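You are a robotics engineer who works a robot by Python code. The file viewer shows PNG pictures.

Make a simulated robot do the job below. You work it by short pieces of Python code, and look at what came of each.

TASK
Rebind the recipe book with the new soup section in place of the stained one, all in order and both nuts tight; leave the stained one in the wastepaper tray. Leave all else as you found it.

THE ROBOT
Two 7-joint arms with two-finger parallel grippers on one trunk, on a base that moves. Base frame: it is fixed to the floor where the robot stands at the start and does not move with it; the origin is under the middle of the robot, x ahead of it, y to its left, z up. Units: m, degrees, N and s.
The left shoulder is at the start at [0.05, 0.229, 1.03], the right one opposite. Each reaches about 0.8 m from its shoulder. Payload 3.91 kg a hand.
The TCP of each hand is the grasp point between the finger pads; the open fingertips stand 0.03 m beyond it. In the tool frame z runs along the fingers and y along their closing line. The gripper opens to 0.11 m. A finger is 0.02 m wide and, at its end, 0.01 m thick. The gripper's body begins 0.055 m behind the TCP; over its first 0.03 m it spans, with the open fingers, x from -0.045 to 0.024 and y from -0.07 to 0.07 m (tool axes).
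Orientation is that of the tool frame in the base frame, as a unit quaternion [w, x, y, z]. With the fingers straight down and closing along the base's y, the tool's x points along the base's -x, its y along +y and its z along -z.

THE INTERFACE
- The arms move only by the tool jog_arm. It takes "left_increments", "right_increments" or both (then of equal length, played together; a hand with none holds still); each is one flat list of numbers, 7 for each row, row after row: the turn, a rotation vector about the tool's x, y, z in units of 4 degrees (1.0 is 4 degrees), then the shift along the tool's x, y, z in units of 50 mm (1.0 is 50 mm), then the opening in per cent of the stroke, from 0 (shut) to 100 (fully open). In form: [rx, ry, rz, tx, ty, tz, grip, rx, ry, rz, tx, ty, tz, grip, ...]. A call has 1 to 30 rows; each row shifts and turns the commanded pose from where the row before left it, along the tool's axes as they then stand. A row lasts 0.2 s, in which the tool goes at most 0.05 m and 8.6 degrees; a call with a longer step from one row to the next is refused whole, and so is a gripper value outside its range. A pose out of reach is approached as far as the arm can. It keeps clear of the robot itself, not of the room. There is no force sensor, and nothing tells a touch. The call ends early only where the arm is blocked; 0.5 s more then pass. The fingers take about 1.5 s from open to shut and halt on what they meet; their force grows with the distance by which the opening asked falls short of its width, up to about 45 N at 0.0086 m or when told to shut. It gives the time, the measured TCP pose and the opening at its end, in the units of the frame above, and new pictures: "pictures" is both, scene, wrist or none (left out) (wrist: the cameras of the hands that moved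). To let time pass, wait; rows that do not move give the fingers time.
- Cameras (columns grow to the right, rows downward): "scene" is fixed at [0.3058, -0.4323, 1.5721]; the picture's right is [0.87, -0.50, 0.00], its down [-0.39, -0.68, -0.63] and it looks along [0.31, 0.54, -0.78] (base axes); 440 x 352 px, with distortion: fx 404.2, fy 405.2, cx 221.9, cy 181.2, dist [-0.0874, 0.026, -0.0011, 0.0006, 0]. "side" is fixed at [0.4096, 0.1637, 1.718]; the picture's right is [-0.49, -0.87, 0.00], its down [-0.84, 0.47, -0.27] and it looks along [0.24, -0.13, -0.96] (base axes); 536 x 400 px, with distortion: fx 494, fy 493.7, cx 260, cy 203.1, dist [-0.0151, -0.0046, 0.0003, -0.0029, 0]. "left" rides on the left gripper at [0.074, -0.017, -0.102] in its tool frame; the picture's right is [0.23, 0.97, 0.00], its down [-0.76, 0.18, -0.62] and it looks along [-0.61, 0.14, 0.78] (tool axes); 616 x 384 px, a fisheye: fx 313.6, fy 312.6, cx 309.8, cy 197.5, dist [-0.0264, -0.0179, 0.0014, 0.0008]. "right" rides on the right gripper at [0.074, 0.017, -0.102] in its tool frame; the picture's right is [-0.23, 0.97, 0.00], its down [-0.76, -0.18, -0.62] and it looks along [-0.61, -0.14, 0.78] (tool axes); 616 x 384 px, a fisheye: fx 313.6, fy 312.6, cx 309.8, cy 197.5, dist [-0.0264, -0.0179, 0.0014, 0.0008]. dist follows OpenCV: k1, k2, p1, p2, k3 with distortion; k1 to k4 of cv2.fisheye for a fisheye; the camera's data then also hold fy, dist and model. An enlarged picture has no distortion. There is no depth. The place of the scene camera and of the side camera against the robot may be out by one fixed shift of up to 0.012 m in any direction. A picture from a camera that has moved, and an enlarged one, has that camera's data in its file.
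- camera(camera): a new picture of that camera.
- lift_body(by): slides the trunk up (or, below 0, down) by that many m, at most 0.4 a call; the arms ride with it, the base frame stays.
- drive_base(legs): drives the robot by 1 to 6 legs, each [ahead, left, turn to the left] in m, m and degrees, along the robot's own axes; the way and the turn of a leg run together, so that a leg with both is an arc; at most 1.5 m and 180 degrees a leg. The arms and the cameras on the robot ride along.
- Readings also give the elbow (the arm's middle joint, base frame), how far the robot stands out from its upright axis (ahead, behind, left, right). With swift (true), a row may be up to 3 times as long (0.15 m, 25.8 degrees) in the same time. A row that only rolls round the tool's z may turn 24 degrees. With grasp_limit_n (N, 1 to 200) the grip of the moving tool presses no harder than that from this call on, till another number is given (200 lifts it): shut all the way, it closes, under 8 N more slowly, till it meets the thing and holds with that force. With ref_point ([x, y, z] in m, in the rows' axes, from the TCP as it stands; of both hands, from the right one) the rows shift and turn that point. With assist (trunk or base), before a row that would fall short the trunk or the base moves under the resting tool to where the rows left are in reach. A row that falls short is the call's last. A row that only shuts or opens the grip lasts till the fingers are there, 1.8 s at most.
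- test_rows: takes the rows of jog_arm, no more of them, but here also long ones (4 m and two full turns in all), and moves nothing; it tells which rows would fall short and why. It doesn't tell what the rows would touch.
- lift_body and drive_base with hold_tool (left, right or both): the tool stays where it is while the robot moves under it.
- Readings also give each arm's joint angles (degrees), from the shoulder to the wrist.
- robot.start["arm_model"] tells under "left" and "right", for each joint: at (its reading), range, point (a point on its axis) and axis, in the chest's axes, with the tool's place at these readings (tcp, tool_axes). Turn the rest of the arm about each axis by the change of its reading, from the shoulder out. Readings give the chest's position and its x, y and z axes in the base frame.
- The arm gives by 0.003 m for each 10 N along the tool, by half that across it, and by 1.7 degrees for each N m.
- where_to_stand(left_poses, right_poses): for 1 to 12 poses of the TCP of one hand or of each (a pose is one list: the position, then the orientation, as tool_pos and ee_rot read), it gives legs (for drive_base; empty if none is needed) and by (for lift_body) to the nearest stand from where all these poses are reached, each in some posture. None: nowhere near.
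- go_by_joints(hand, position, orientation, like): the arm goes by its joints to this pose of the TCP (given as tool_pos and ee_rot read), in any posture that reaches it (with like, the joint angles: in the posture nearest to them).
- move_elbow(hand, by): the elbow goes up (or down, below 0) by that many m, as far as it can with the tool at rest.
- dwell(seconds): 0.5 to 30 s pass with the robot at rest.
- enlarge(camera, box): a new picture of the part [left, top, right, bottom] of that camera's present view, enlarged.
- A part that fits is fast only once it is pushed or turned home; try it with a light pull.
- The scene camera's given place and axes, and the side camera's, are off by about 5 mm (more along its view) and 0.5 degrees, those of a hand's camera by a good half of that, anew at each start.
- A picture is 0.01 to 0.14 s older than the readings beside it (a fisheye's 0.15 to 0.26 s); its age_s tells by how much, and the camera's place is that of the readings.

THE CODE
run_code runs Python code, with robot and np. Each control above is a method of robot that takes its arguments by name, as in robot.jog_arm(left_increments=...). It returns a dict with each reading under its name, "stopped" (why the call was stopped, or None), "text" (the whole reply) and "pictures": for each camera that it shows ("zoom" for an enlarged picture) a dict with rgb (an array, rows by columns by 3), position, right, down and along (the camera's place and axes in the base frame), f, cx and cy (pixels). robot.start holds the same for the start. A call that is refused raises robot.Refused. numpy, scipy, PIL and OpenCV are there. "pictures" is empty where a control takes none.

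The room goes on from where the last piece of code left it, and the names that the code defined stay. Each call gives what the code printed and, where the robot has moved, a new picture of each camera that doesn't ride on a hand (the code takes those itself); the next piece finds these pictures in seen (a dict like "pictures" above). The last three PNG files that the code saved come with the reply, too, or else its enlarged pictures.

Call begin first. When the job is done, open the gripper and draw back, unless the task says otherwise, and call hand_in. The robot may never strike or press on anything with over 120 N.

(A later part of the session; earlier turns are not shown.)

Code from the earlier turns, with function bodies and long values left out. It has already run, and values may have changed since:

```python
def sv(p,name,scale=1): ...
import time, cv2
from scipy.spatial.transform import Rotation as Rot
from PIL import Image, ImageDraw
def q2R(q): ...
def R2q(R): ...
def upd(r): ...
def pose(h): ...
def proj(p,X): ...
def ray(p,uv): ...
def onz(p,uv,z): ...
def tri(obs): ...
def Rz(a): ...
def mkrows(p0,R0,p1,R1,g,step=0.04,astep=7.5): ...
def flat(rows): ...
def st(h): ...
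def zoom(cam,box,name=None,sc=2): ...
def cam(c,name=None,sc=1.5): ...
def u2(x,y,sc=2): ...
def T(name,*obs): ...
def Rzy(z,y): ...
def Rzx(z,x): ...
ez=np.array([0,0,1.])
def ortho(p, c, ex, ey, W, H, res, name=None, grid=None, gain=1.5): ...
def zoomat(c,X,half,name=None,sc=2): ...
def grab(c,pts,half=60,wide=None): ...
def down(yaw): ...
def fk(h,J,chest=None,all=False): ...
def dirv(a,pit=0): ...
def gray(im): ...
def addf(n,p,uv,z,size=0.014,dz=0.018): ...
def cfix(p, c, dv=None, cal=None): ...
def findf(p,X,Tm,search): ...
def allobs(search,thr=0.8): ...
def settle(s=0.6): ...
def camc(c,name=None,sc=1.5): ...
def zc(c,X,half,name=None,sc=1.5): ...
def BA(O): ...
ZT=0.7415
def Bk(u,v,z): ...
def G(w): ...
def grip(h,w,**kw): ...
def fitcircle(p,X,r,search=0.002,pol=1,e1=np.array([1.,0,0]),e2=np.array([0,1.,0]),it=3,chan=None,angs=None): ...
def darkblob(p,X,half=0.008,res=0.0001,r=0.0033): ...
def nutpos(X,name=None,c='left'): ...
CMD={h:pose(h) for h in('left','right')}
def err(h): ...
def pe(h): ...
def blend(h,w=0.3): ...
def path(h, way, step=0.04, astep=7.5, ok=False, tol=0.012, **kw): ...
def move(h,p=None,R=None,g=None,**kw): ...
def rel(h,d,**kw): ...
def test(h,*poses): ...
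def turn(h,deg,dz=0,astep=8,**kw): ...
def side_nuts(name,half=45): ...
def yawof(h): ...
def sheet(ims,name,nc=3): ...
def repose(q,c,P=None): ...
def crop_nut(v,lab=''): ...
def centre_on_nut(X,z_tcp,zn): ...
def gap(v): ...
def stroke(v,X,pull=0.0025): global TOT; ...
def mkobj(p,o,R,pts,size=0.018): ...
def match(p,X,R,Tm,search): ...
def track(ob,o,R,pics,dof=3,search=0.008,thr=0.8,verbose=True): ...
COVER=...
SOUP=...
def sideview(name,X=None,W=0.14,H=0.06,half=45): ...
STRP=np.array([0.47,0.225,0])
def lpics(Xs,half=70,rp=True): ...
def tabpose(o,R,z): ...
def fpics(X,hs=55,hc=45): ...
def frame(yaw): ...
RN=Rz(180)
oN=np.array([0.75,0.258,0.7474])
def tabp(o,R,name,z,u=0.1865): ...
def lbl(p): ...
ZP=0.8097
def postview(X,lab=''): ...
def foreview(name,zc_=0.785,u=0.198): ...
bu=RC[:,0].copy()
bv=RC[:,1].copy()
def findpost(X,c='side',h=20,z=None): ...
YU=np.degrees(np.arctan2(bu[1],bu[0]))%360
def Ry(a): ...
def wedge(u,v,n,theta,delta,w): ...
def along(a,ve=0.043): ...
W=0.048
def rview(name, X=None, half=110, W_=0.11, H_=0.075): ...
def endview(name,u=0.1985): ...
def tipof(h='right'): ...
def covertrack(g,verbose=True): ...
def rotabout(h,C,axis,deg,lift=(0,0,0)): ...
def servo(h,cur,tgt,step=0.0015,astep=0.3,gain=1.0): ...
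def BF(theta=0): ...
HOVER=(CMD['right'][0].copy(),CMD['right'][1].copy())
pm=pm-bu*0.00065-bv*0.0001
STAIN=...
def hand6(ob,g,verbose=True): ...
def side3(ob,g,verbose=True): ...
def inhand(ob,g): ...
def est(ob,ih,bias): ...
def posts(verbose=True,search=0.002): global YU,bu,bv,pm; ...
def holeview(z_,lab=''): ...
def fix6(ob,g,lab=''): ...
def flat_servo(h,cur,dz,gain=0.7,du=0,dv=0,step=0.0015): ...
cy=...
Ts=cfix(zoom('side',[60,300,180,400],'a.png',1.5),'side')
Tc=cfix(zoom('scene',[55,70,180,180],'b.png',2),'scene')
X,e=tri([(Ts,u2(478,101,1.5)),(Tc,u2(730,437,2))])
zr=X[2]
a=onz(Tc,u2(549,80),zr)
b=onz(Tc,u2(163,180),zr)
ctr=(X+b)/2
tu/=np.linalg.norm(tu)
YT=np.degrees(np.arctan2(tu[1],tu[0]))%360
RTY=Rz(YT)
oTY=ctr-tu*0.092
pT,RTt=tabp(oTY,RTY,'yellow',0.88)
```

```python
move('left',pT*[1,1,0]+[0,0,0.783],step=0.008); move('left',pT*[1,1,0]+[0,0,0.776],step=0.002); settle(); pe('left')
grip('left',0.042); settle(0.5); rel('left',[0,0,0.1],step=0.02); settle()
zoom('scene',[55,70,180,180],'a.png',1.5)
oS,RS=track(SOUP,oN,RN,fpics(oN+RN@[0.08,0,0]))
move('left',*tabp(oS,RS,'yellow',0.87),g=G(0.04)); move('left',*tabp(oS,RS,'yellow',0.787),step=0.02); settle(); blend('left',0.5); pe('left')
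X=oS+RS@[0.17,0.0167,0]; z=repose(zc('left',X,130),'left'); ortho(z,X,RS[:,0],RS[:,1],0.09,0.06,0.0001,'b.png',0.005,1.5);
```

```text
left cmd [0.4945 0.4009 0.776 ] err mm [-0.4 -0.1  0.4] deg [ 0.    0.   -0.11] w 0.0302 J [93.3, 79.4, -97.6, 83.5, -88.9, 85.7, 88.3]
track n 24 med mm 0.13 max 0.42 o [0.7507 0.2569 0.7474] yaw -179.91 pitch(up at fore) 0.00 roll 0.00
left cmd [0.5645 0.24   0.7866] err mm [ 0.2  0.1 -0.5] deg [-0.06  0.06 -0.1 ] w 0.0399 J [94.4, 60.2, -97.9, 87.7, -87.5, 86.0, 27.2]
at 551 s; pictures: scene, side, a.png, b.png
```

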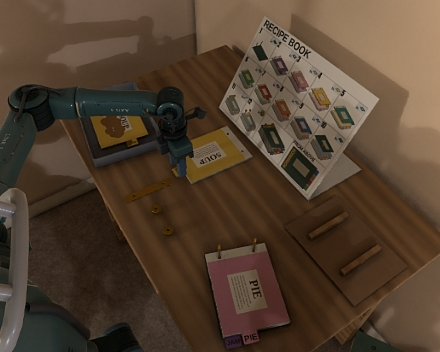

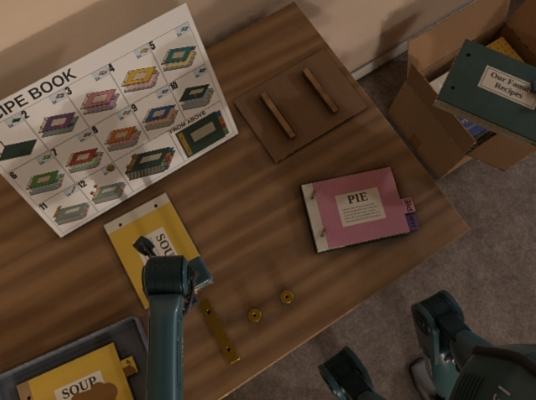

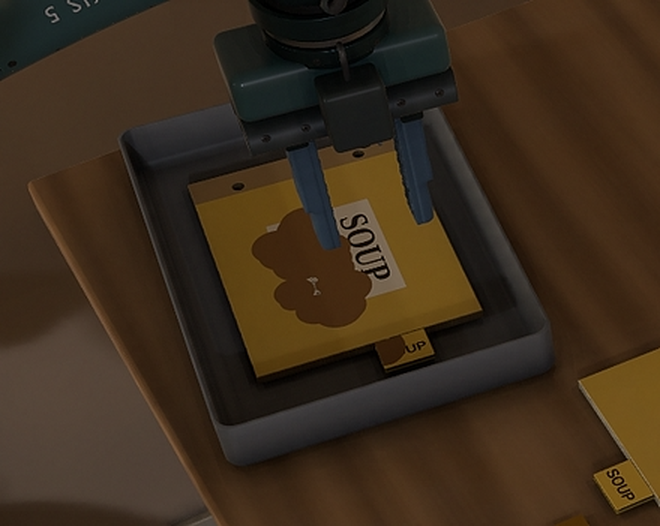

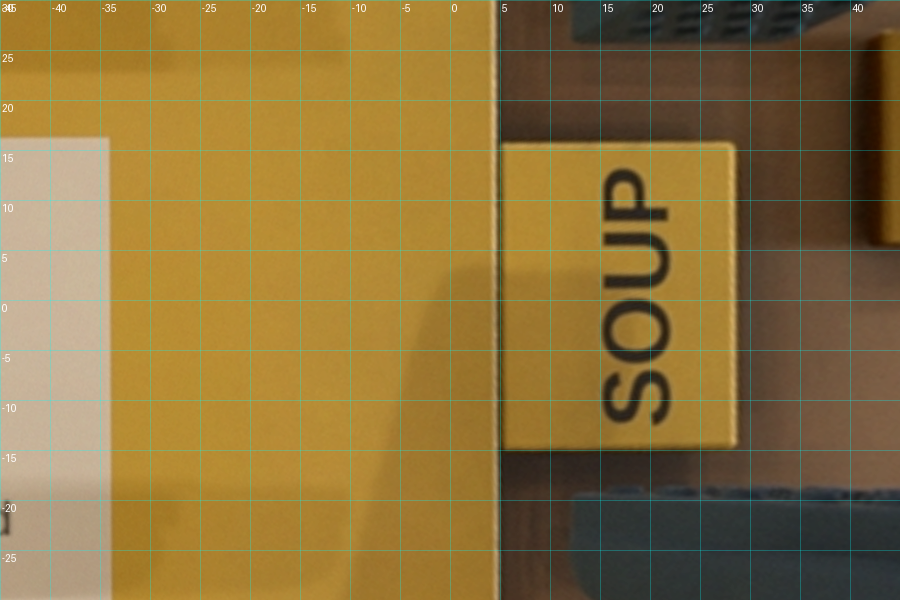

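```python
print(posts())
p,R=tabp(oS,RS,'yellow',0.776,0.187); p=p+RS[:,1]*0.0005
move('left',p,R,step=0.005); rel('left',[0,0,-0.005],step=0.002); settle(); grip('left',0); settle(); pe('left')
rel('left',[0,0,0.02],step=0.003); rel('left',[0,0,0.085],step=0.012); settle()
p,R=CMD['left']; g=(oS+[0,0,0.1045],RS); cs=track(SOUP,*g,fpics(g[0]+RS@[0.07,0,0]),6)
IHS=(R.T@(cs[0]-p),R.T@cs[1])
def hand_for(ih,o,Ro):
    R=Ro@ih[1].T; return o-R@ih[0],R
ph,Rh=hand_for(IHS,Bk(0,0,0.852),BF(0)); print(ph,Rh[:,2])
test('left',([0.52,0.05,0.877],down(215)),(ph,Rh))
move('left',[0.52,0.05,0.877],down(215),step=0.015,astep=3); move('left',ph,Rh,step=0.015,astep=3)
move('left',*hand_for(IHS,Bk(0,0,0.823),BF(0)),step=0.005); settle(); pe('left')
cs=fix6(SOUP,(Bk(0,0,0.823),BF(0)))
sheet(holeview(cs[0][2],'hole'),'a.png',2)
```

```text
posts shift u,v mm -0.04 0.46 dyaw -0.10 L 80.0 r 2.89 2.66 q 0.85 0.92
True
left cmd [0.5637 0.2393 0.771 ] err mm [ 0.7 -0.1 -0.6] deg [-0.11  0.11 -0.2 ] w 0.0303 J [92.7, 59.9, -98.3, 87.5, -88.3, 84.1, 27.4]
track n 14 med mm 0.11 max 0.31 o [0.7504 0.255  0.8534] yaw -179.37 pitch(up at fore) 0.02 roll -0.17
[ 0.5239 -0.236   0.8746] [ 0.0029 -0.0006 -1.    ]
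every row is in reach
left cmd [ 0.5239 -0.236   0.8456] err mm [1.9 0.1 1.7] deg [ 0.03  0.17 -0.06] w 0.0302 J [102.6, -6.9, -97.2, 67.0, -75.1, 86.9, 144.2]
track n 8 med mm 0.08 max 0.17 o [ 0.5671 -0.0551  0.8228] yaw -107.89 pitch(up at fore) 0.05 roll 0.19
    holes u,v mm 1.43 -1.10 z 0.8228 dyaw 0.06 ztab 0.8230
at 573 s; pictures: scene, side, t.png, a.png
```

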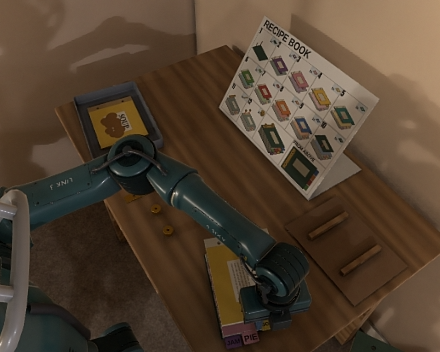

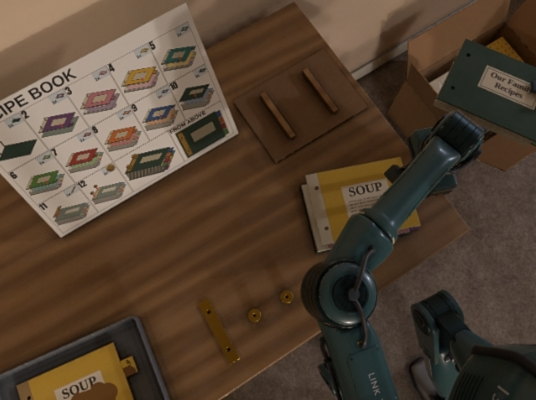

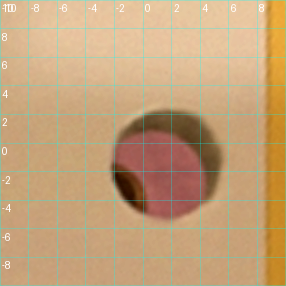

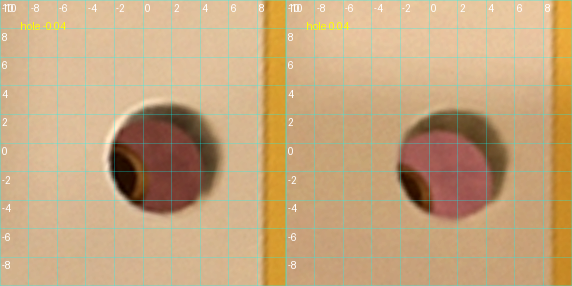

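```python
def off(cur): d=cur[0]-pm; return d@bu,d@bv
for k in range(5):
    dz=0.8185-cs[0][2] if k==0 else 0
    g=flat_servo('left',cs,dz,gain=0.8); cs=fix6(SOUP,g)
    a=(YU-np.degrees(np.arctan2(cs[1][1,0],cs[1][0,0]))+180)%360-180
    if np.hypot(*off(cs))<0.0005 and abs(a)<0.3: break
ims=holeview(cs[0][2],'hover')
rel('left',[0,0,-0.008],step=0.001); settle(); cs=fix6(SOUP,(cs[0]-ez*0.008,cs[1])); ims+=holeview(cs[0][2],'down')
sheet(ims,'a.png',4)
```

```text
track n 9 med mm 0.11 max 1.57 o [ 0.5677 -0.0543  0.8184] yaw -107.97 pitch(up at fore) 0.50 roll 0.13
    holes u,v mm 0.47 -0.82 z 0.8184 dyaw -0.02 ztab 0.8201
track n 9 med mm 0.12 max 1.44 o [ 0.5686 -0.0537  0.8188] yaw -107.96 pitch(up at fore) 0.45 roll 0.14
    holes u,v mm -0.32 -0.10 z 0.8188 dyaw -0.01 ztab 0.8203
track n 9 med mm 0.12 max 0.59 o [ 0.5682 -0.0534  0.8107] yaw -108.03 pitch(up at fore) 0.58 roll 0.06
    holes u,v mm -0.51 -0.59 z 0.8107 dyaw -0.08 ztab 0.8126
at 581 s; pictures: scene, side, t.png, a.png
```

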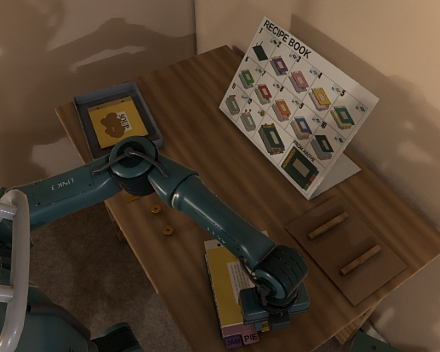

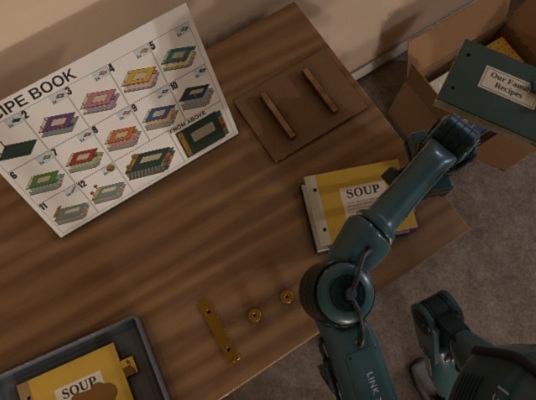

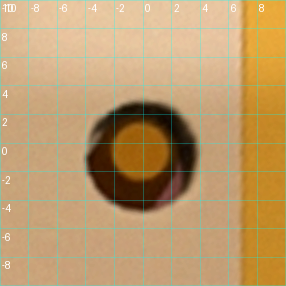

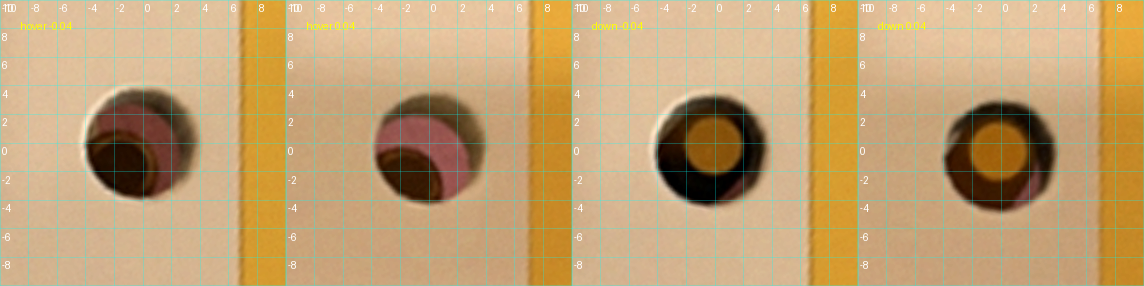

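```python
for k in range(6):
    ztab=(cs[0]+cs[1]@[0.1865,0.0167,0])[2]
    dz=max(-0.011,0.7655-ztab)
    g=flat_servo('left',cs,dz,gain=0.4); cs=fix6(SOUP,g)
    if abs(np.degrees(np.arcsin(cs[1][2,0])))>1.8 or dz>-0.011: break
pe('left'); sheet(holeview(cs[0][2],'low'),'a.png',2)
```

```text
track n 7 med mm 0.13 max 0.23 o [ 0.5698 -0.0539  0.7991] yaw -108.21 pitch(up at fore) 0.43 roll -0.22
    holes u,v mm -0.51 1.08 z 0.7991 dyaw -0.26 ztab 0.8004
track n 6 med mm 0.04 max 0.16 o [ 0.5693 -0.0536  0.7883] yaw -108.04 pitch(up at fore) 0.16 roll -0.21
    holes u,v mm -0.60 0.48 z 0.7883 dyaw -0.09 ztab 0.7888
track n 6 med mm 0.04 max 0.17 o [ 0.5691 -0.0541  0.7772] yaw -108.05 pitch(up at fore) 0.22 roll -0.28
    holes u,v mm -0.13 0.48 z 0.7772 dyaw -0.10 ztab 0.7779
track n 6 med mm 0.06 max 0.16 o [ 0.5696 -0.0543  0.766 ] yaw -108.05 pitch(up at fore) 0.25 roll -0.40
    holes u,v mm -0.10 1.01 z 0.7660 dyaw -0.10 ztab 0.7667
track n 6 med mm 0.05 max 0.12 o [ 0.5692 -0.054   0.7643] yaw -108.06 pitch(up at fore) 0.20 roll -0.25
    holes u,v mm -0.24 0.53 z 0.7643 dyaw -0.11 ztab 0.7649
left cmd [ 0.5254 -0.2356  0.7881] err mm [ 1.9 -0.3  1. ] deg [ 0.03  0.17 -0.28] w 0.0302 J [97.3, -7.0, -101.1, 67.8, -78.7, 81.7, 144.7]
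at 596 s; pictures: scene, side, t.png, a.png
```

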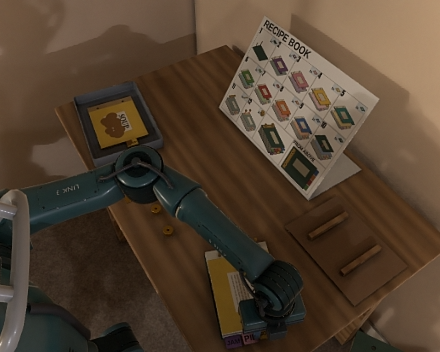

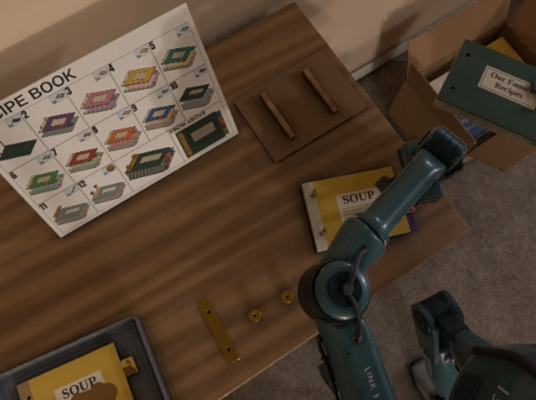

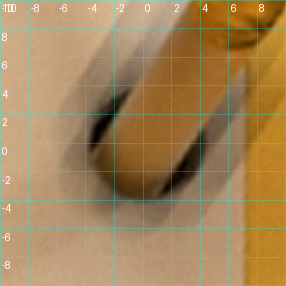

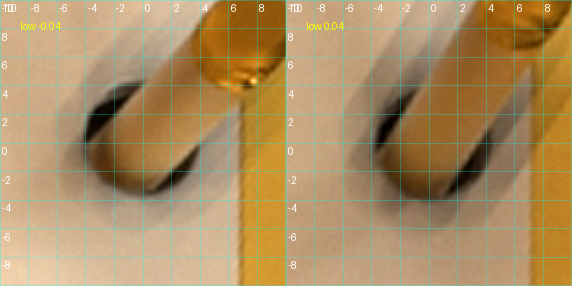

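```python
rel('left',[0,0,-0.0017],step=0.001); settle(0.5); grip('left',0.04); settle(0.5); rel('left',[0,0,0.1],step=0.015)
move('left',[0.52,0.0,0.9],down(230)); move('left',[0.5,0.16,0.92],down(200)); settle()
print(posts()); 
ims=postview(Bk(0,-0.04,ZP),' near')+postview(Bk(0,0.04,ZP),' far'); sheet(ims,'a.png',4)
cs=track(SOUP,Bk(0,0,0.763),BF(0),fpics(Bk(0.09,0,0.763)),6); print(np.array(off(cs))*1000,YU-360)
ortho(zc('side',Bk(0.09,0,0.763),66),Bk(0.09,0,0.763),bu,bv,0.26,0.18,0.0003,'b.png',None,1.5)
move('right',*HOVER,step=0.01,astep=1.5); settle(); pe('right')
cur=covertrack((Bk(0,0,0.877),BF(3))); print(np.array(off(cur))*1000)
```

```text
posts shift u,v mm -0.04 0.09 dyaw -0.05 L 79.9 r 2.93 2.72 q 0.79 1.00
True
track n 20 med mm 0.08 max 0.34 o [ 0.568  -0.0538  0.7631] yaw -107.77 pitch(up at fore) -0.10 roll -0.14
[-0.026 -0.814] -108.000216915659
right cmd [ 0.5541 -0.2176  0.8706] err mm [ 2.3  1.7 -0.8] deg [-1.24 -0.07  0.03] w 0.0327 J [41.4, 31.2, -29.7, 85.8, 126.0, -75.0, 22.1]
track n 16 med mm 0.13 max 0.16 o [ 0.5677 -0.0546  0.8777] yaw -108.04 pitch(up at fore) 3.17 roll 0.26
[ 0.8804 -0.8445]
at 616 s; pictures: scene, side, t.png, a.png, b.png
```

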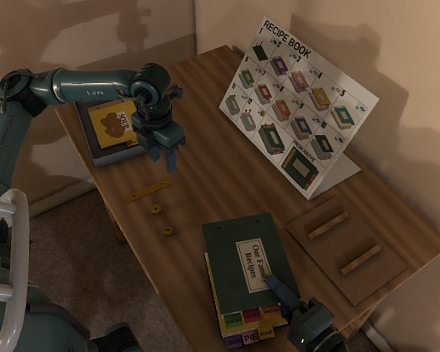

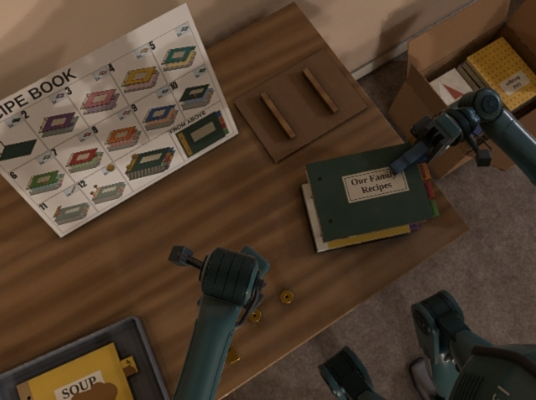

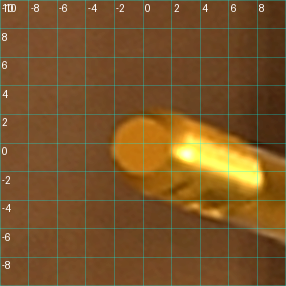

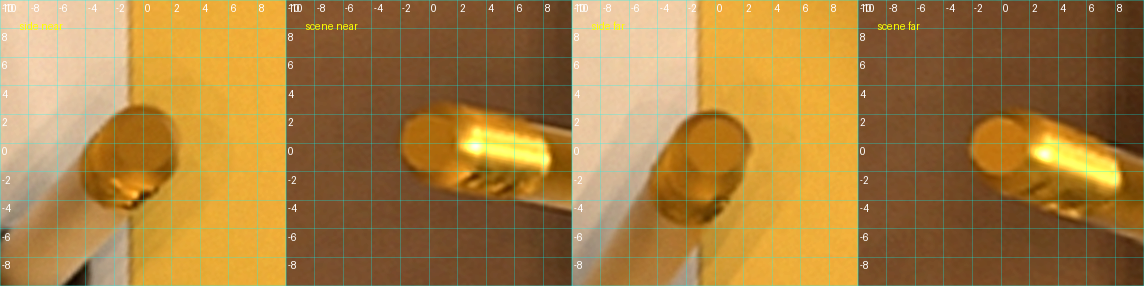

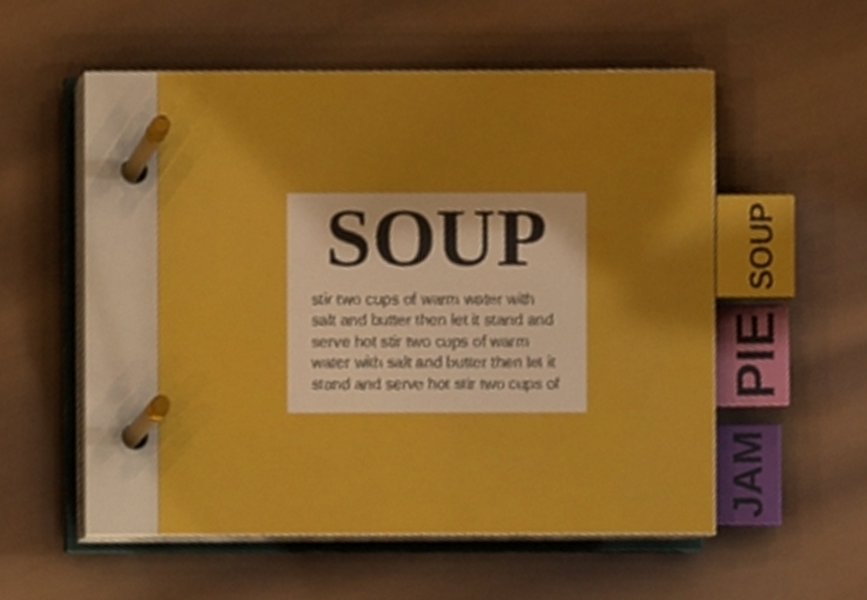

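```python
tgt=(Bk(0,0,0.848),BF(3.0)); servo('right',cur,tgt,step=0.004); cur=covertrack(tgt); print(np.array(off(cur))*1000)
raw=camc('left'); p,R=pose('left'); CAML=R.T@(raw['position']-p); print(CAML)
RLK=Rot.from_rotvec(bv*np.radians(-12)).as_matrix()@down(YU-180); print(RLK[:,2],RLK[:,0],bu)
def lookpose(v,z=1.02): return Bk(0,v,z)-RLK@CAML,RLK
test('left',([0.52,0.1,0.93],down(120)),lookpose(-0.04),lookpose(0.04))
def look(v,lab=''):
    X=Bk(0,v,ZP); z=zc('left',X,18); print('cam off',((z['position']-X)@bu*1000).round(1),((z['position']-X)@bv*1000).round(1))
    ortho(z,X,bu,bv,0.02,0.02,0.00005,'/tmp/t.png',0.002,3.5); I=Image.open('/tmp/t.png').convert('RGB'); ImageDraw.Draw(I).text((20,20),lab+' %g'%v,fill=(255,255,0)); return np.asarray(I)
move('left',[0.52,0.1,0.93],down(120),g=G(0.08)); move('left',*lookpose(-0.04)); settle(); ims=[look(-0.04)]
move('left',*lookpose(0.04)); settle(); ims.append(look(0.04)); sheet(ims,'a.png',2)
```

```text
track n 16 med mm 0.13 max 0.17 o [ 0.5686 -0.0532  0.8462] yaw -108.05 pitch(up at fore) 3.20 roll 0.24
[-0.7678 -0.3564]
[ 0.0764 -0.0175 -0.1011]
[-0.0642 -0.1977 -0.9781] [-0.3023 -0.9303  0.2079] [-0.309  -0.9511  0.    ]
every row is in reach
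cam off -1.4 0.5
cam off -1.2 -0.6
at 628 s; pictures: scene, side, t.png, a.png
```

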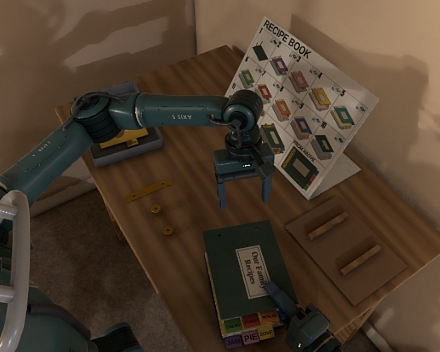

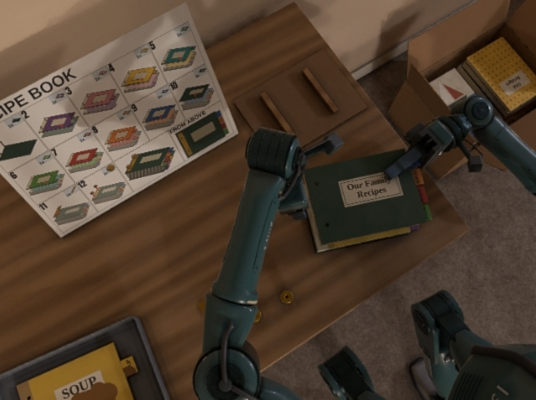

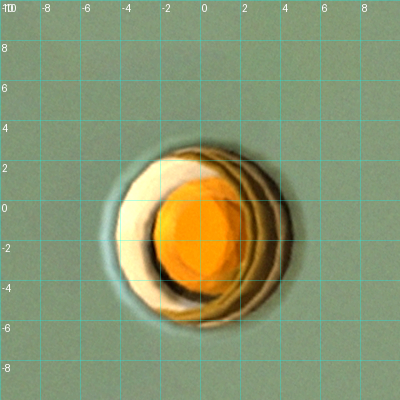

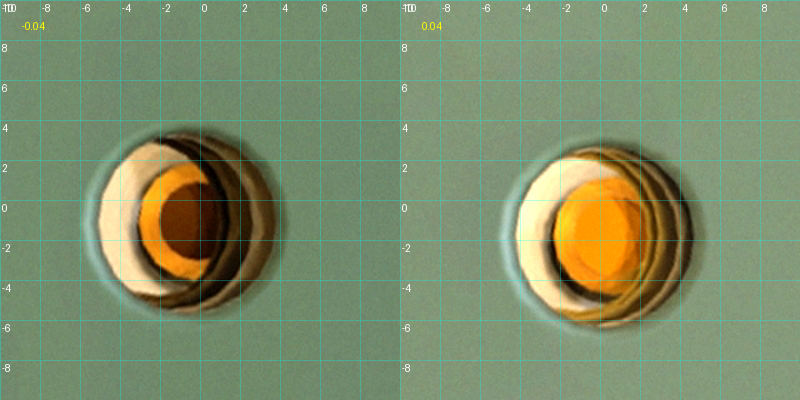

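```python
def covertrack(g,verbose=True):
    X=g[0]+g[1]@[0.075,0,0]
    r=track(COVER,*g,[zc('side',X,55),zc('scene',X,45)],6,verbose=verbose); print('   off',(np.array(off(r))*1000).round(2),'dyaw %.2f'%((np.degrees(np.arctan2(r[1][1,0],r[1][0,0]))-YU+180)%360-180)); return r
tgt=(Bk(0,0,0.848),BF(5.9)); servo('right',cur,tgt,step=0.002); cur=covertrack(tgt)
ims=[look(0.04)]; move('left',*lookpose(-0.04)); settle(); ims.insert(0,look(-0.04)); sheet(ims,'a.png',2)
```

```text
track n 16 med mm 0.13 max 0.16 o [ 0.5689 -0.0546  0.849 ] yaw -108.06 pitch(up at fore) 5.51 roll -0.02
   off [0.46 0.36] dyaw -0.06
cam off -1.2 -0.6
cam off -1.6 -2.3
at 635 s; pictures: scene, side, t.png, a.png
```

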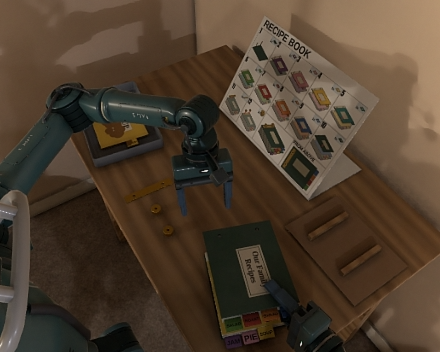

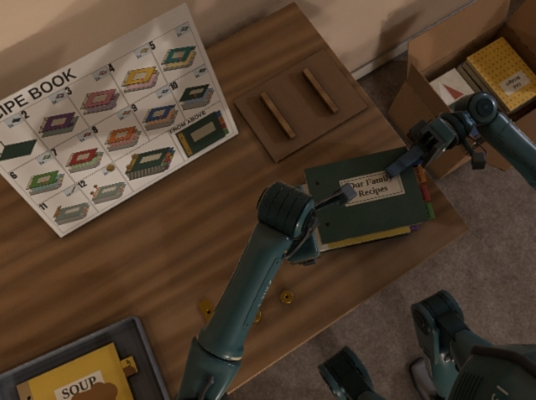

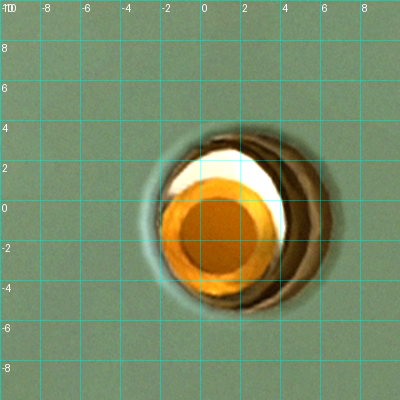

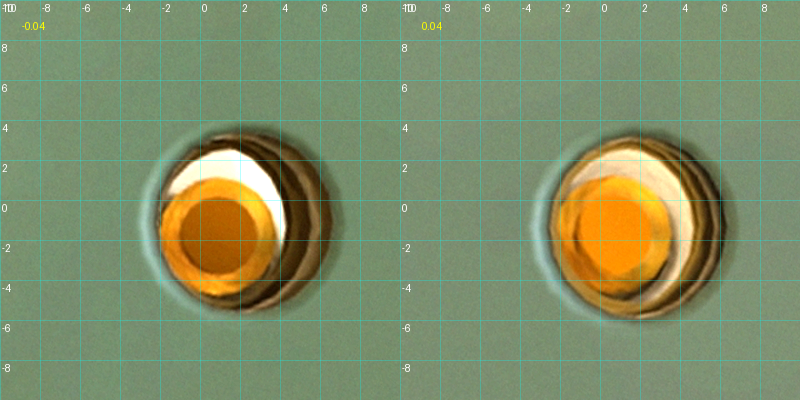

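```python
ims=[]
def part(cur,z,theta,gain):
    o,R=cur; ot=Bk(0,0,z); ot[:2]=o[:2]+gain*(ot[:2]-o[:2])
    D=Rot.from_rotvec(gain*Rot.from_matrix(BF(theta)@R.T).as_rotvec()).as_matrix(); return ot,D@R
for z_ in (0.844,0.837,0.829,0.820,0.811,0.803):
    tgt=part(cur,z_,5.9,0.7); servo('right',cur,tgt,step=0.001); cur=covertrack(tgt); ims.append(look(-0.04,'%.3f'%z_)); print(err('right')[1])
    if cur[0][2]>z_+0.0025: print('held up'); break
sheet([cv2.resize(i,(300,300)) for i in ims],'a.png',3)
```

```text
track n 15 med mm 0.13 max 0.25 o [ 0.569  -0.0542  0.8445] yaw -108.00 pitch(up at fore) 5.98 roll -0.18
   off [0.05 0.35] dyaw -0.00
cam off -1.6 -2.3
[-1.2275 -0.1764  0.0255]
track n 15 med mm 0.10 max 0.29 o [ 0.5681 -0.0544  0.8373] yaw -108.03 pitch(up at fore) 5.97 roll -0.05
   off [ 0.51 -0.45] dyaw -0.03
cam off -1.6 -2.3
[-1.2488 -0.0465 -0.1516]
track n 15 med mm 0.09 max 0.30 o [ 0.5689 -0.0543  0.8313] yaw -108.04 pitch(up at fore) 5.20 roll -0.27
   off [0.13 0.28] dyaw -0.04
cam off -1.4 -2.4
[-0.6316 -0.0373 -0.1022]
track n 14 med mm 0.13 max 0.17 o [ 0.5684 -0.0539  0.8191] yaw -107.68 pitch(up at fore) 5.75 roll 0.12
   off [-0.05 -0.31] dyaw 0.32
cam off -1.4 -2.4
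[-0.6539 -0.3599  0.0435]
track n 14 med mm 0.07 max 0.12 o [ 0.5687 -0.0539  0.8115] yaw -108.23 pitch(up at fore) 5.74 roll 0.23
   off [-0.13 -0.1 ] dyaw -0.23
cam off -1.6 -2.3
[-0.6636 -0.498  -0.2144]
track n 14 med mm 0.06 max 0.11 o [ 0.5693 -0.0539  0.8027] yaw -108.04 pitch(up at fore) 6.10 roll -0.30
   off [-0.32  0.49] dyaw -0.03
cam off -1.6 -2.3
[-0.7241 -0.1165 -0.1318]
at 657 s; pictures: scene, side, t.png, a.png
```

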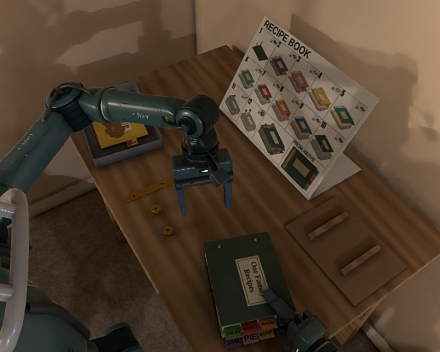

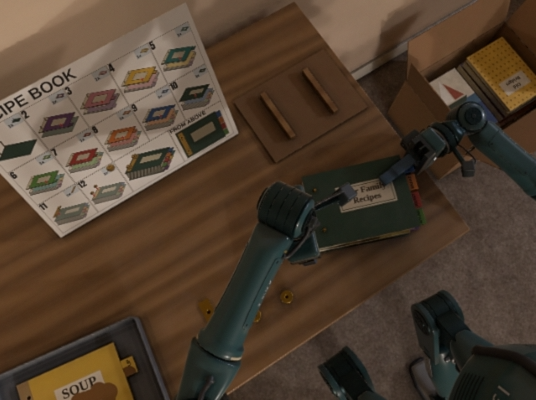

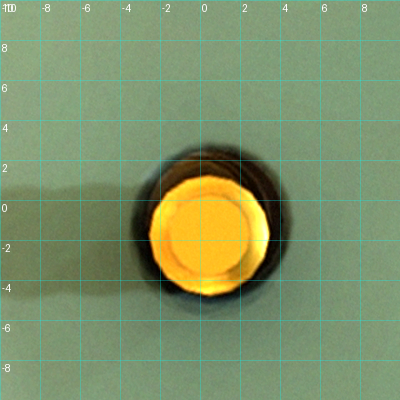

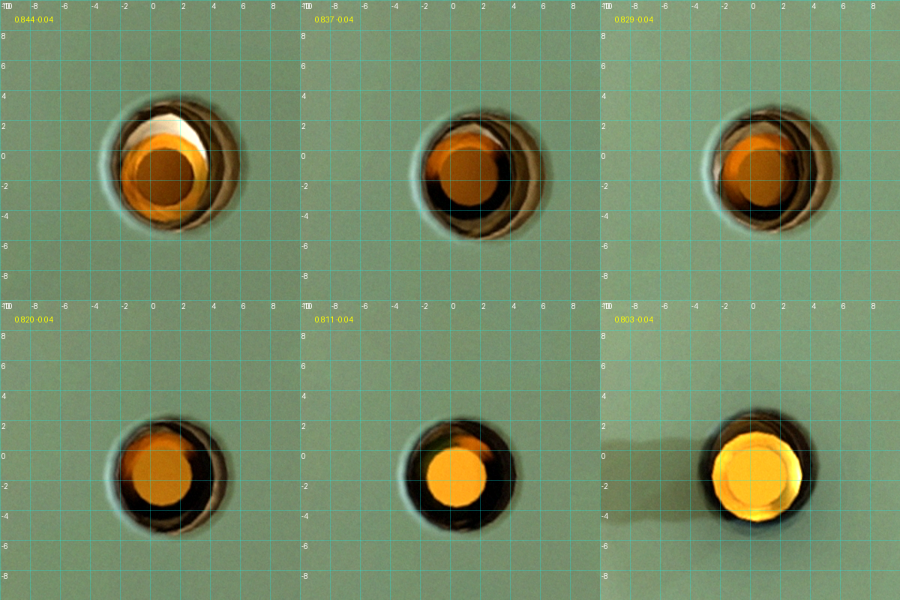

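```python
Pw=wedge(*along(-0.046),0,6.0,0,0.0333); p,R=CMD['right']; print((Pw[0]-p)*1000,np.degrees(Rot.from_matrix(Pw[1]@R.T).as_rotvec()))
tgt=part(cur,0.7988,5.9,0.5); servo('right',cur,tgt,step=0.001); cur=covertrack(tgt); pe('right')
p,R=CMD['right']; print((Pw[0]-p)*1000,np.degrees(Rot.from_matrix(Pw[1]@R.T).as_rotvec()))
move('left',Bk(-0.03,0,0.92),down(YU-180),g=G(0.1)); move('left',Bk(0,0,0.9),down(YU-90)); move('left',Bk(0,0,0.88),down(YU)); move('left',Bk(0,0,0.846),step=0.015); settle(); blend('left',0.5); pe('left')
z=repose(zc('left',Bk(0,0,ZP),150),'left'); ortho(z,Bk(0,0,ZP),bv,bu,0.13,0.03,0.00011,'a.png',0.005,1.8)
rview('b.png',Bk(0.175,0.015,0.785),130,0.15,0.08);
```

```text
[-1.0964  1.4171 -5.4069] [-0.5409 -0.2608 -0.1954]
track n 14 med mm 0.09 max 0.13 o [ 0.5694 -0.0539  0.7992] yaw -108.02 pitch(up at fore) 6.02 roll -0.45
   off [-0.33  0.61] dyaw -0.02
right cmd [ 0.5554 -0.2173  0.7993] err mm [ 1.7  2.  -0.5] deg [-0.69  0.06 -0.17] w 0.0327 J [37.4, 29.6, -31.9, 79.7, 123.5, -76.7, 14.8]
[-0.906   1.5044 -1.3465] [-0.5899 -0.0882 -0.2295]
left cmd [ 0.5686 -0.0535  0.8465] err mm [-0.2  0.5  0.6] deg [-0.07  0.09  0.14] w 0.1003 J [103.1, 22.2, -99.5, 84.5, -77.3, 86.7, 133.2]
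at 670 s; pictures: scene, side, a.png, b.png
```

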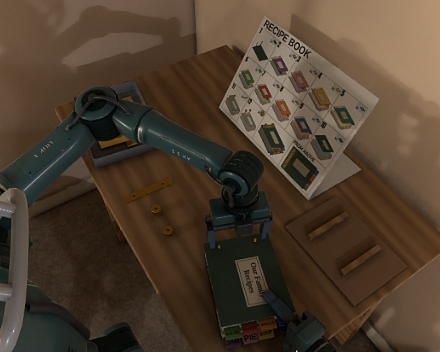

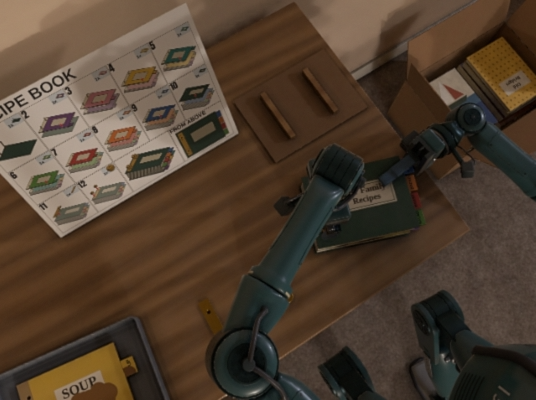

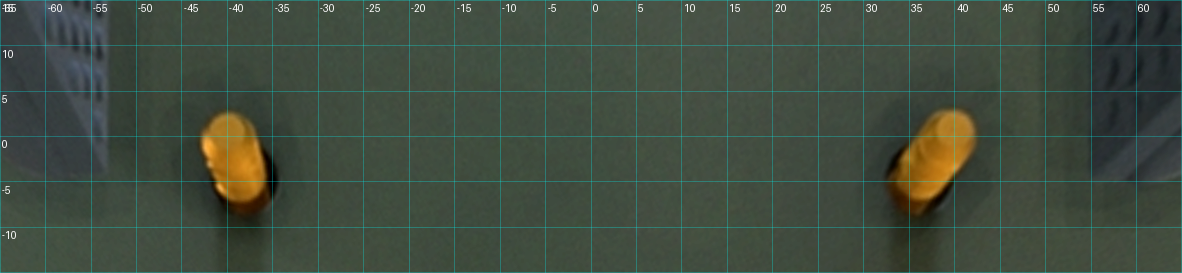

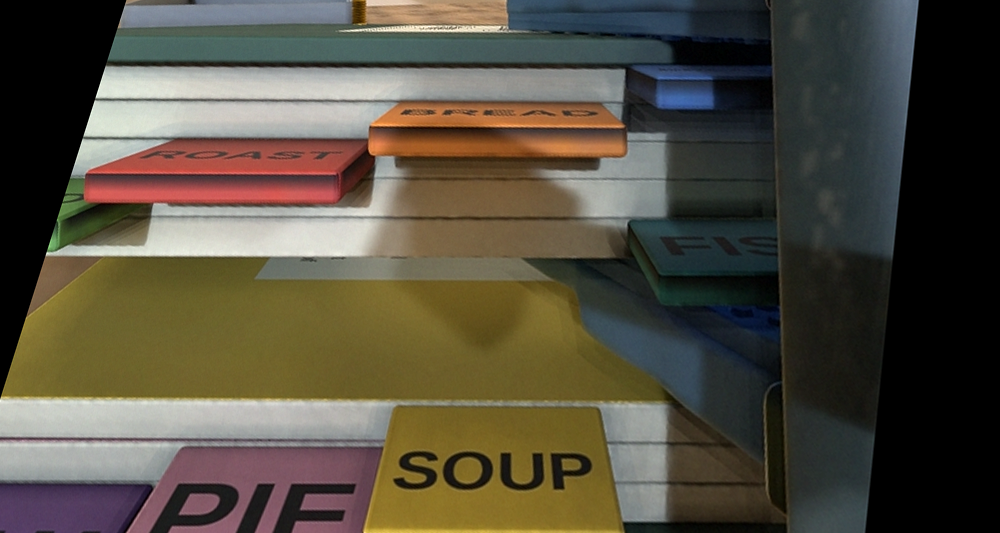

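```python
move('left',Bk(0.0005,-0.0003,0.834),step=0.005); grip('left',0.0,grasp_limit_n=20); settle(); pe('left')
OFF=(CMD['right'][0]-Pw[0])*[1,1,0]
def wd(*a): p,R=wedge(*a); return p+OFF,R
move('right',*wd(*along(-0.046),0,6.0,0,0.0333),step=0.001,astep=0.3)
for w in (0.037,0.041,0.045,0.048):
    move('right',*wd(*along(-0.046),0,6.0,0,w),g=G(w)); settle(0.5)
pe('right'); cur=covertrack(cur)
move('right',*wd(*along(-0.025),0,5.9,0,W),step=0.002); move('right',*wd(*along(-0.010),0,5.4,0,W),step=0.002); settle(); print(tipof()); cur=covertrack(cur)
rview('a.png',Bk(0.175,0.025,0.785),120,0.13,0.08);
```

```text
left cmd [ 0.5683 -0.0544  0.834 ] err mm [ 1.6 -0.1  0.4] deg [-0.04  0.25  0.04] w 0.0849 J [101.9, 22.1, -100.2, 84.6, -78.2, 85.6, 133.2]
right cmd [ 0.5556 -0.2166  0.8053] err mm [ 1.9  2.3 -1. ] deg [ 0.07 -0.    0.06] w 0.0488 J [37.6, 29.7, -31.7, 80.5, 123.5, -76.5, 15.5]
track n 12 med mm 0.07 max 0.12 o [ 0.5691 -0.0535  0.7985] yaw -108.20 pitch(up at fore) 5.95 roll -0.11
   off [-0.7   0.21] dyaw -0.20
[0.1663 0.0401 0.7796]
track n 16 med mm 0.08 max 0.14 o [ 0.5698 -0.0535  0.7984] yaw -108.01 pitch(up at fore) 5.60 roll -0.12
   off [-0.82  0.82] dyaw -0.01
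at 686 s; pictures: scene, side, a.png
```

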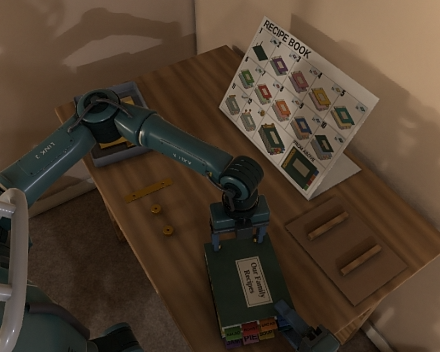

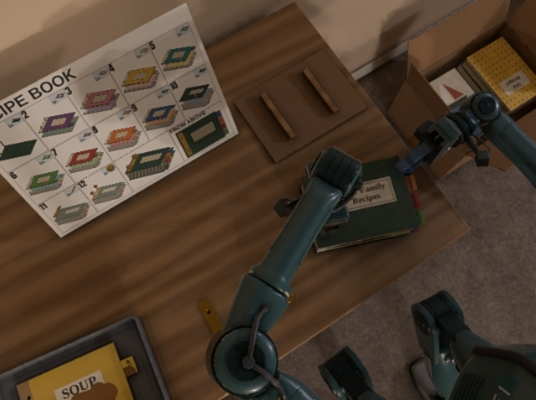

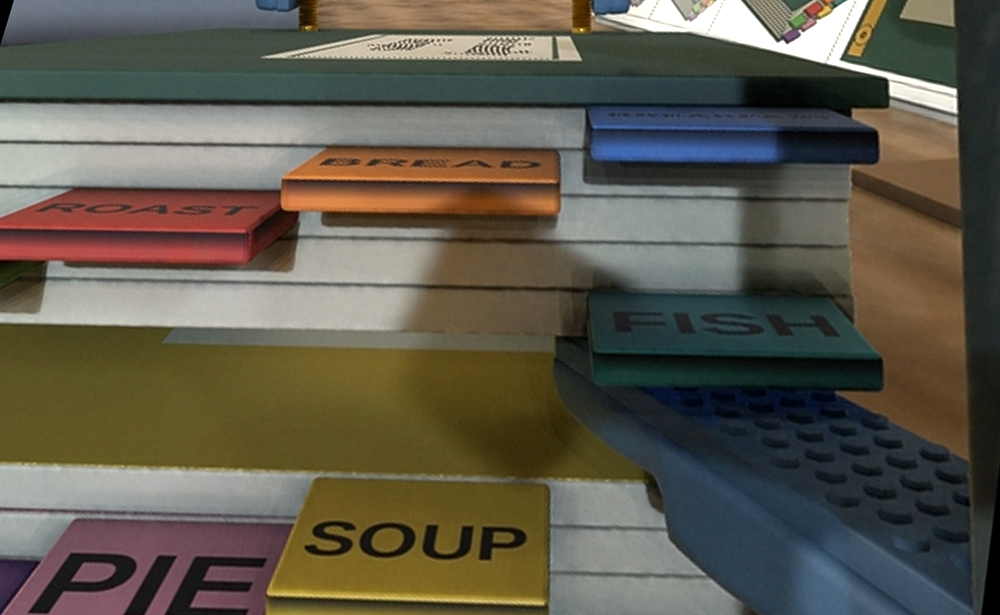

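```python
move('right',*wd(*along(-0.007),0.0138,0,14,W),step=0.0015,astep=1.0)
move('right',*wd(*along(0.0095),0.0145,0,14,W),step=0.002); settle(); print(tipof()); rview('a.png',Bk(0.175,0.035,0.78),110,0.11,0.07)
move('right',*wd(*along(0.0095),0.004,0,14,W),step=0.0015); settle(); rview('b.png',Bk(0.175,0.035,0.775),110,0.11,0.07); cur=covertrack((cur[0],BF(2)))
```

```text
[0.1848 0.0484 0.7774]
track n 16 med mm 0.05 max 0.12 o [ 0.5694 -0.0545  0.7974] yaw -107.94 pitch(up at fore) 1.63 roll -0.11
   off [0.18 0.82] dyaw 0.06
at 693 s; pictures: scene, side, a.png, b.png
```

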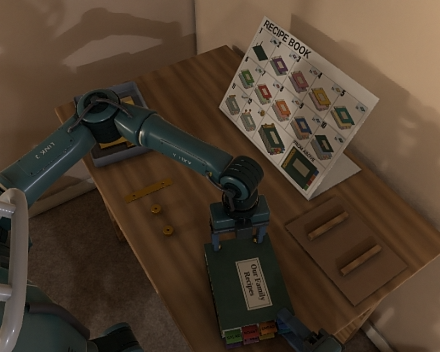

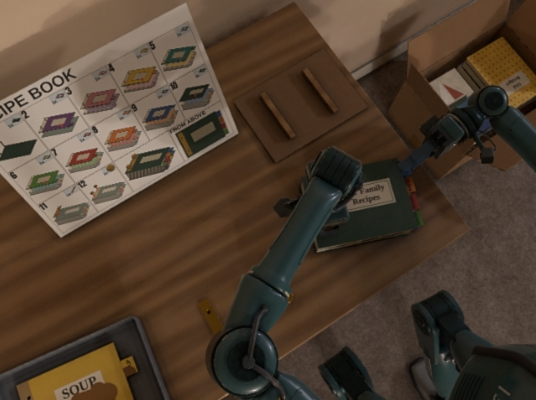

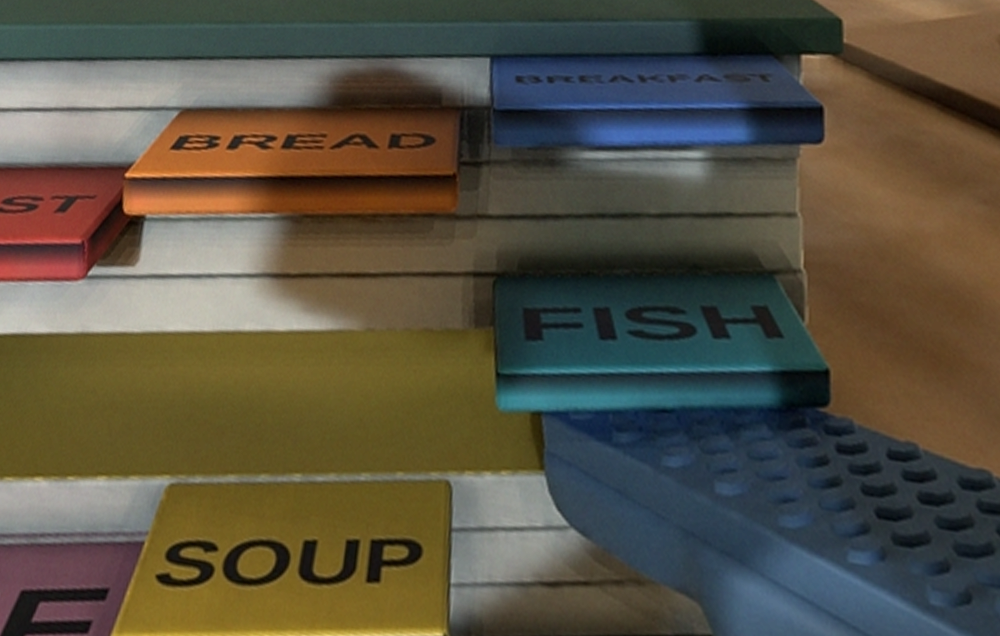

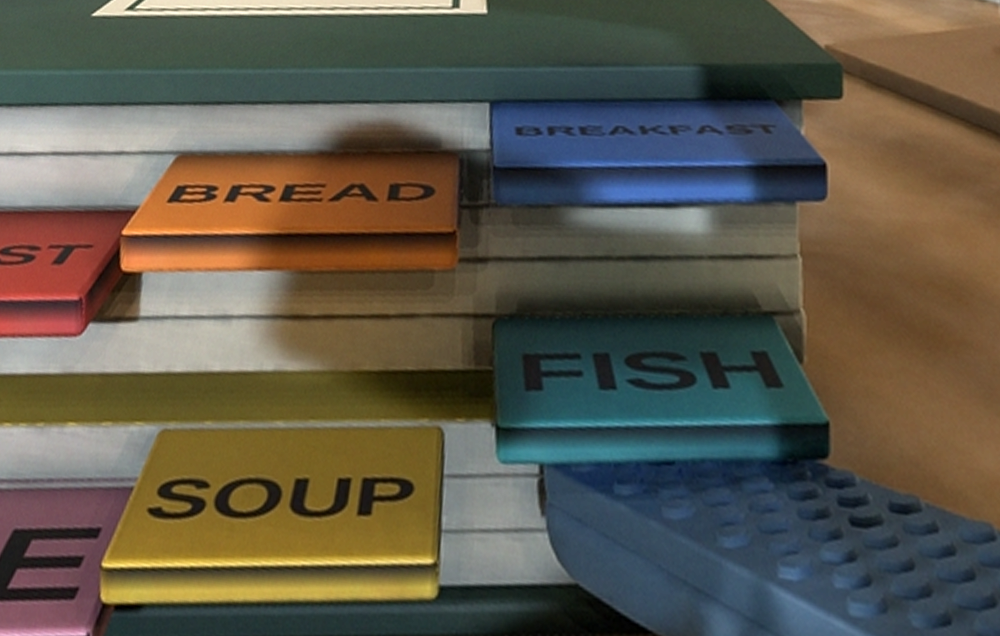

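```python
move('right',*wd(*along(0.0095),-0.0062,0,14,W),step=0.0015); settle(0.5)
Pb=wd(*along(0.06),-0.0055,0,14,W); move('right',*Pb,step=0.005); move('right',Pb[0]+[0,-0.07,0.02],step=0.015)
move('right',[0.51,-0.42,0.786],Rzy(dirv(80,0),ez),step=0.02,astep=4); settle(); blend('right',0.6); pe('right')
grip('left',0.1,grasp_limit_n=200); settle(0.5); rel('left',[0,0,0.06],step=0.015)
move('left',[0.52,0.05,0.89],down(150),g=G(0.032)); move('left',STRP+[0,0,0.86],down(0)); move('left',STRP+[0,0,0.79],step=0.02); settle(); blend('left',0.5); pe('left')
cur=covertrack((Bk(0,0,0.7963),BF(0))); print(posts())
foreview('a.png',0.775)
X=STRP+[0,0,ZT+0.003]; z=repose(zc('left',X,150),'left'); ortho(z,X,[1,0,0],[0,1,0],0.15,0.05,0.000125,'b.png',0.005,1.8)
sheet(postview(Bk(0,-0.04,ZP),' near')+postview(Bk(0,0.04,ZP),' far'),'c.png',4)
```

```text
right cmd [ 0.5104 -0.4183  0.7862] err mm [0.3 1.2 0.2] deg [ 0.04  0.03 -0.06] w 0.0482 J [11.3, 51.7, -9.9, 84.6, 142.3, -77.9, 0.3]
left cmd [0.4706 0.2248 0.7894] err mm [ 0.6 -0.2 -0.5] deg [-0.11 -0.   -0.11] w 0.0323 J [91.4, 74.0, -92.2, 111.9, -89.8, 89.0, -142.5]
track n 20 med mm 0.10 max 0.14 o [ 0.5693 -0.0547  0.797 ] yaw -108.19 pitch(up at fore) -0.15 roll -0.07
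   off [0.44 0.76] dyaw -0.19
posts shift u,v mm -0.31 -0.38 dyaw 0.48 L 79.1 r 2.34 3.11 q 0.69 0.54
False
at 715 s; pictures: scene, side, b.png, t.png, c.png
```

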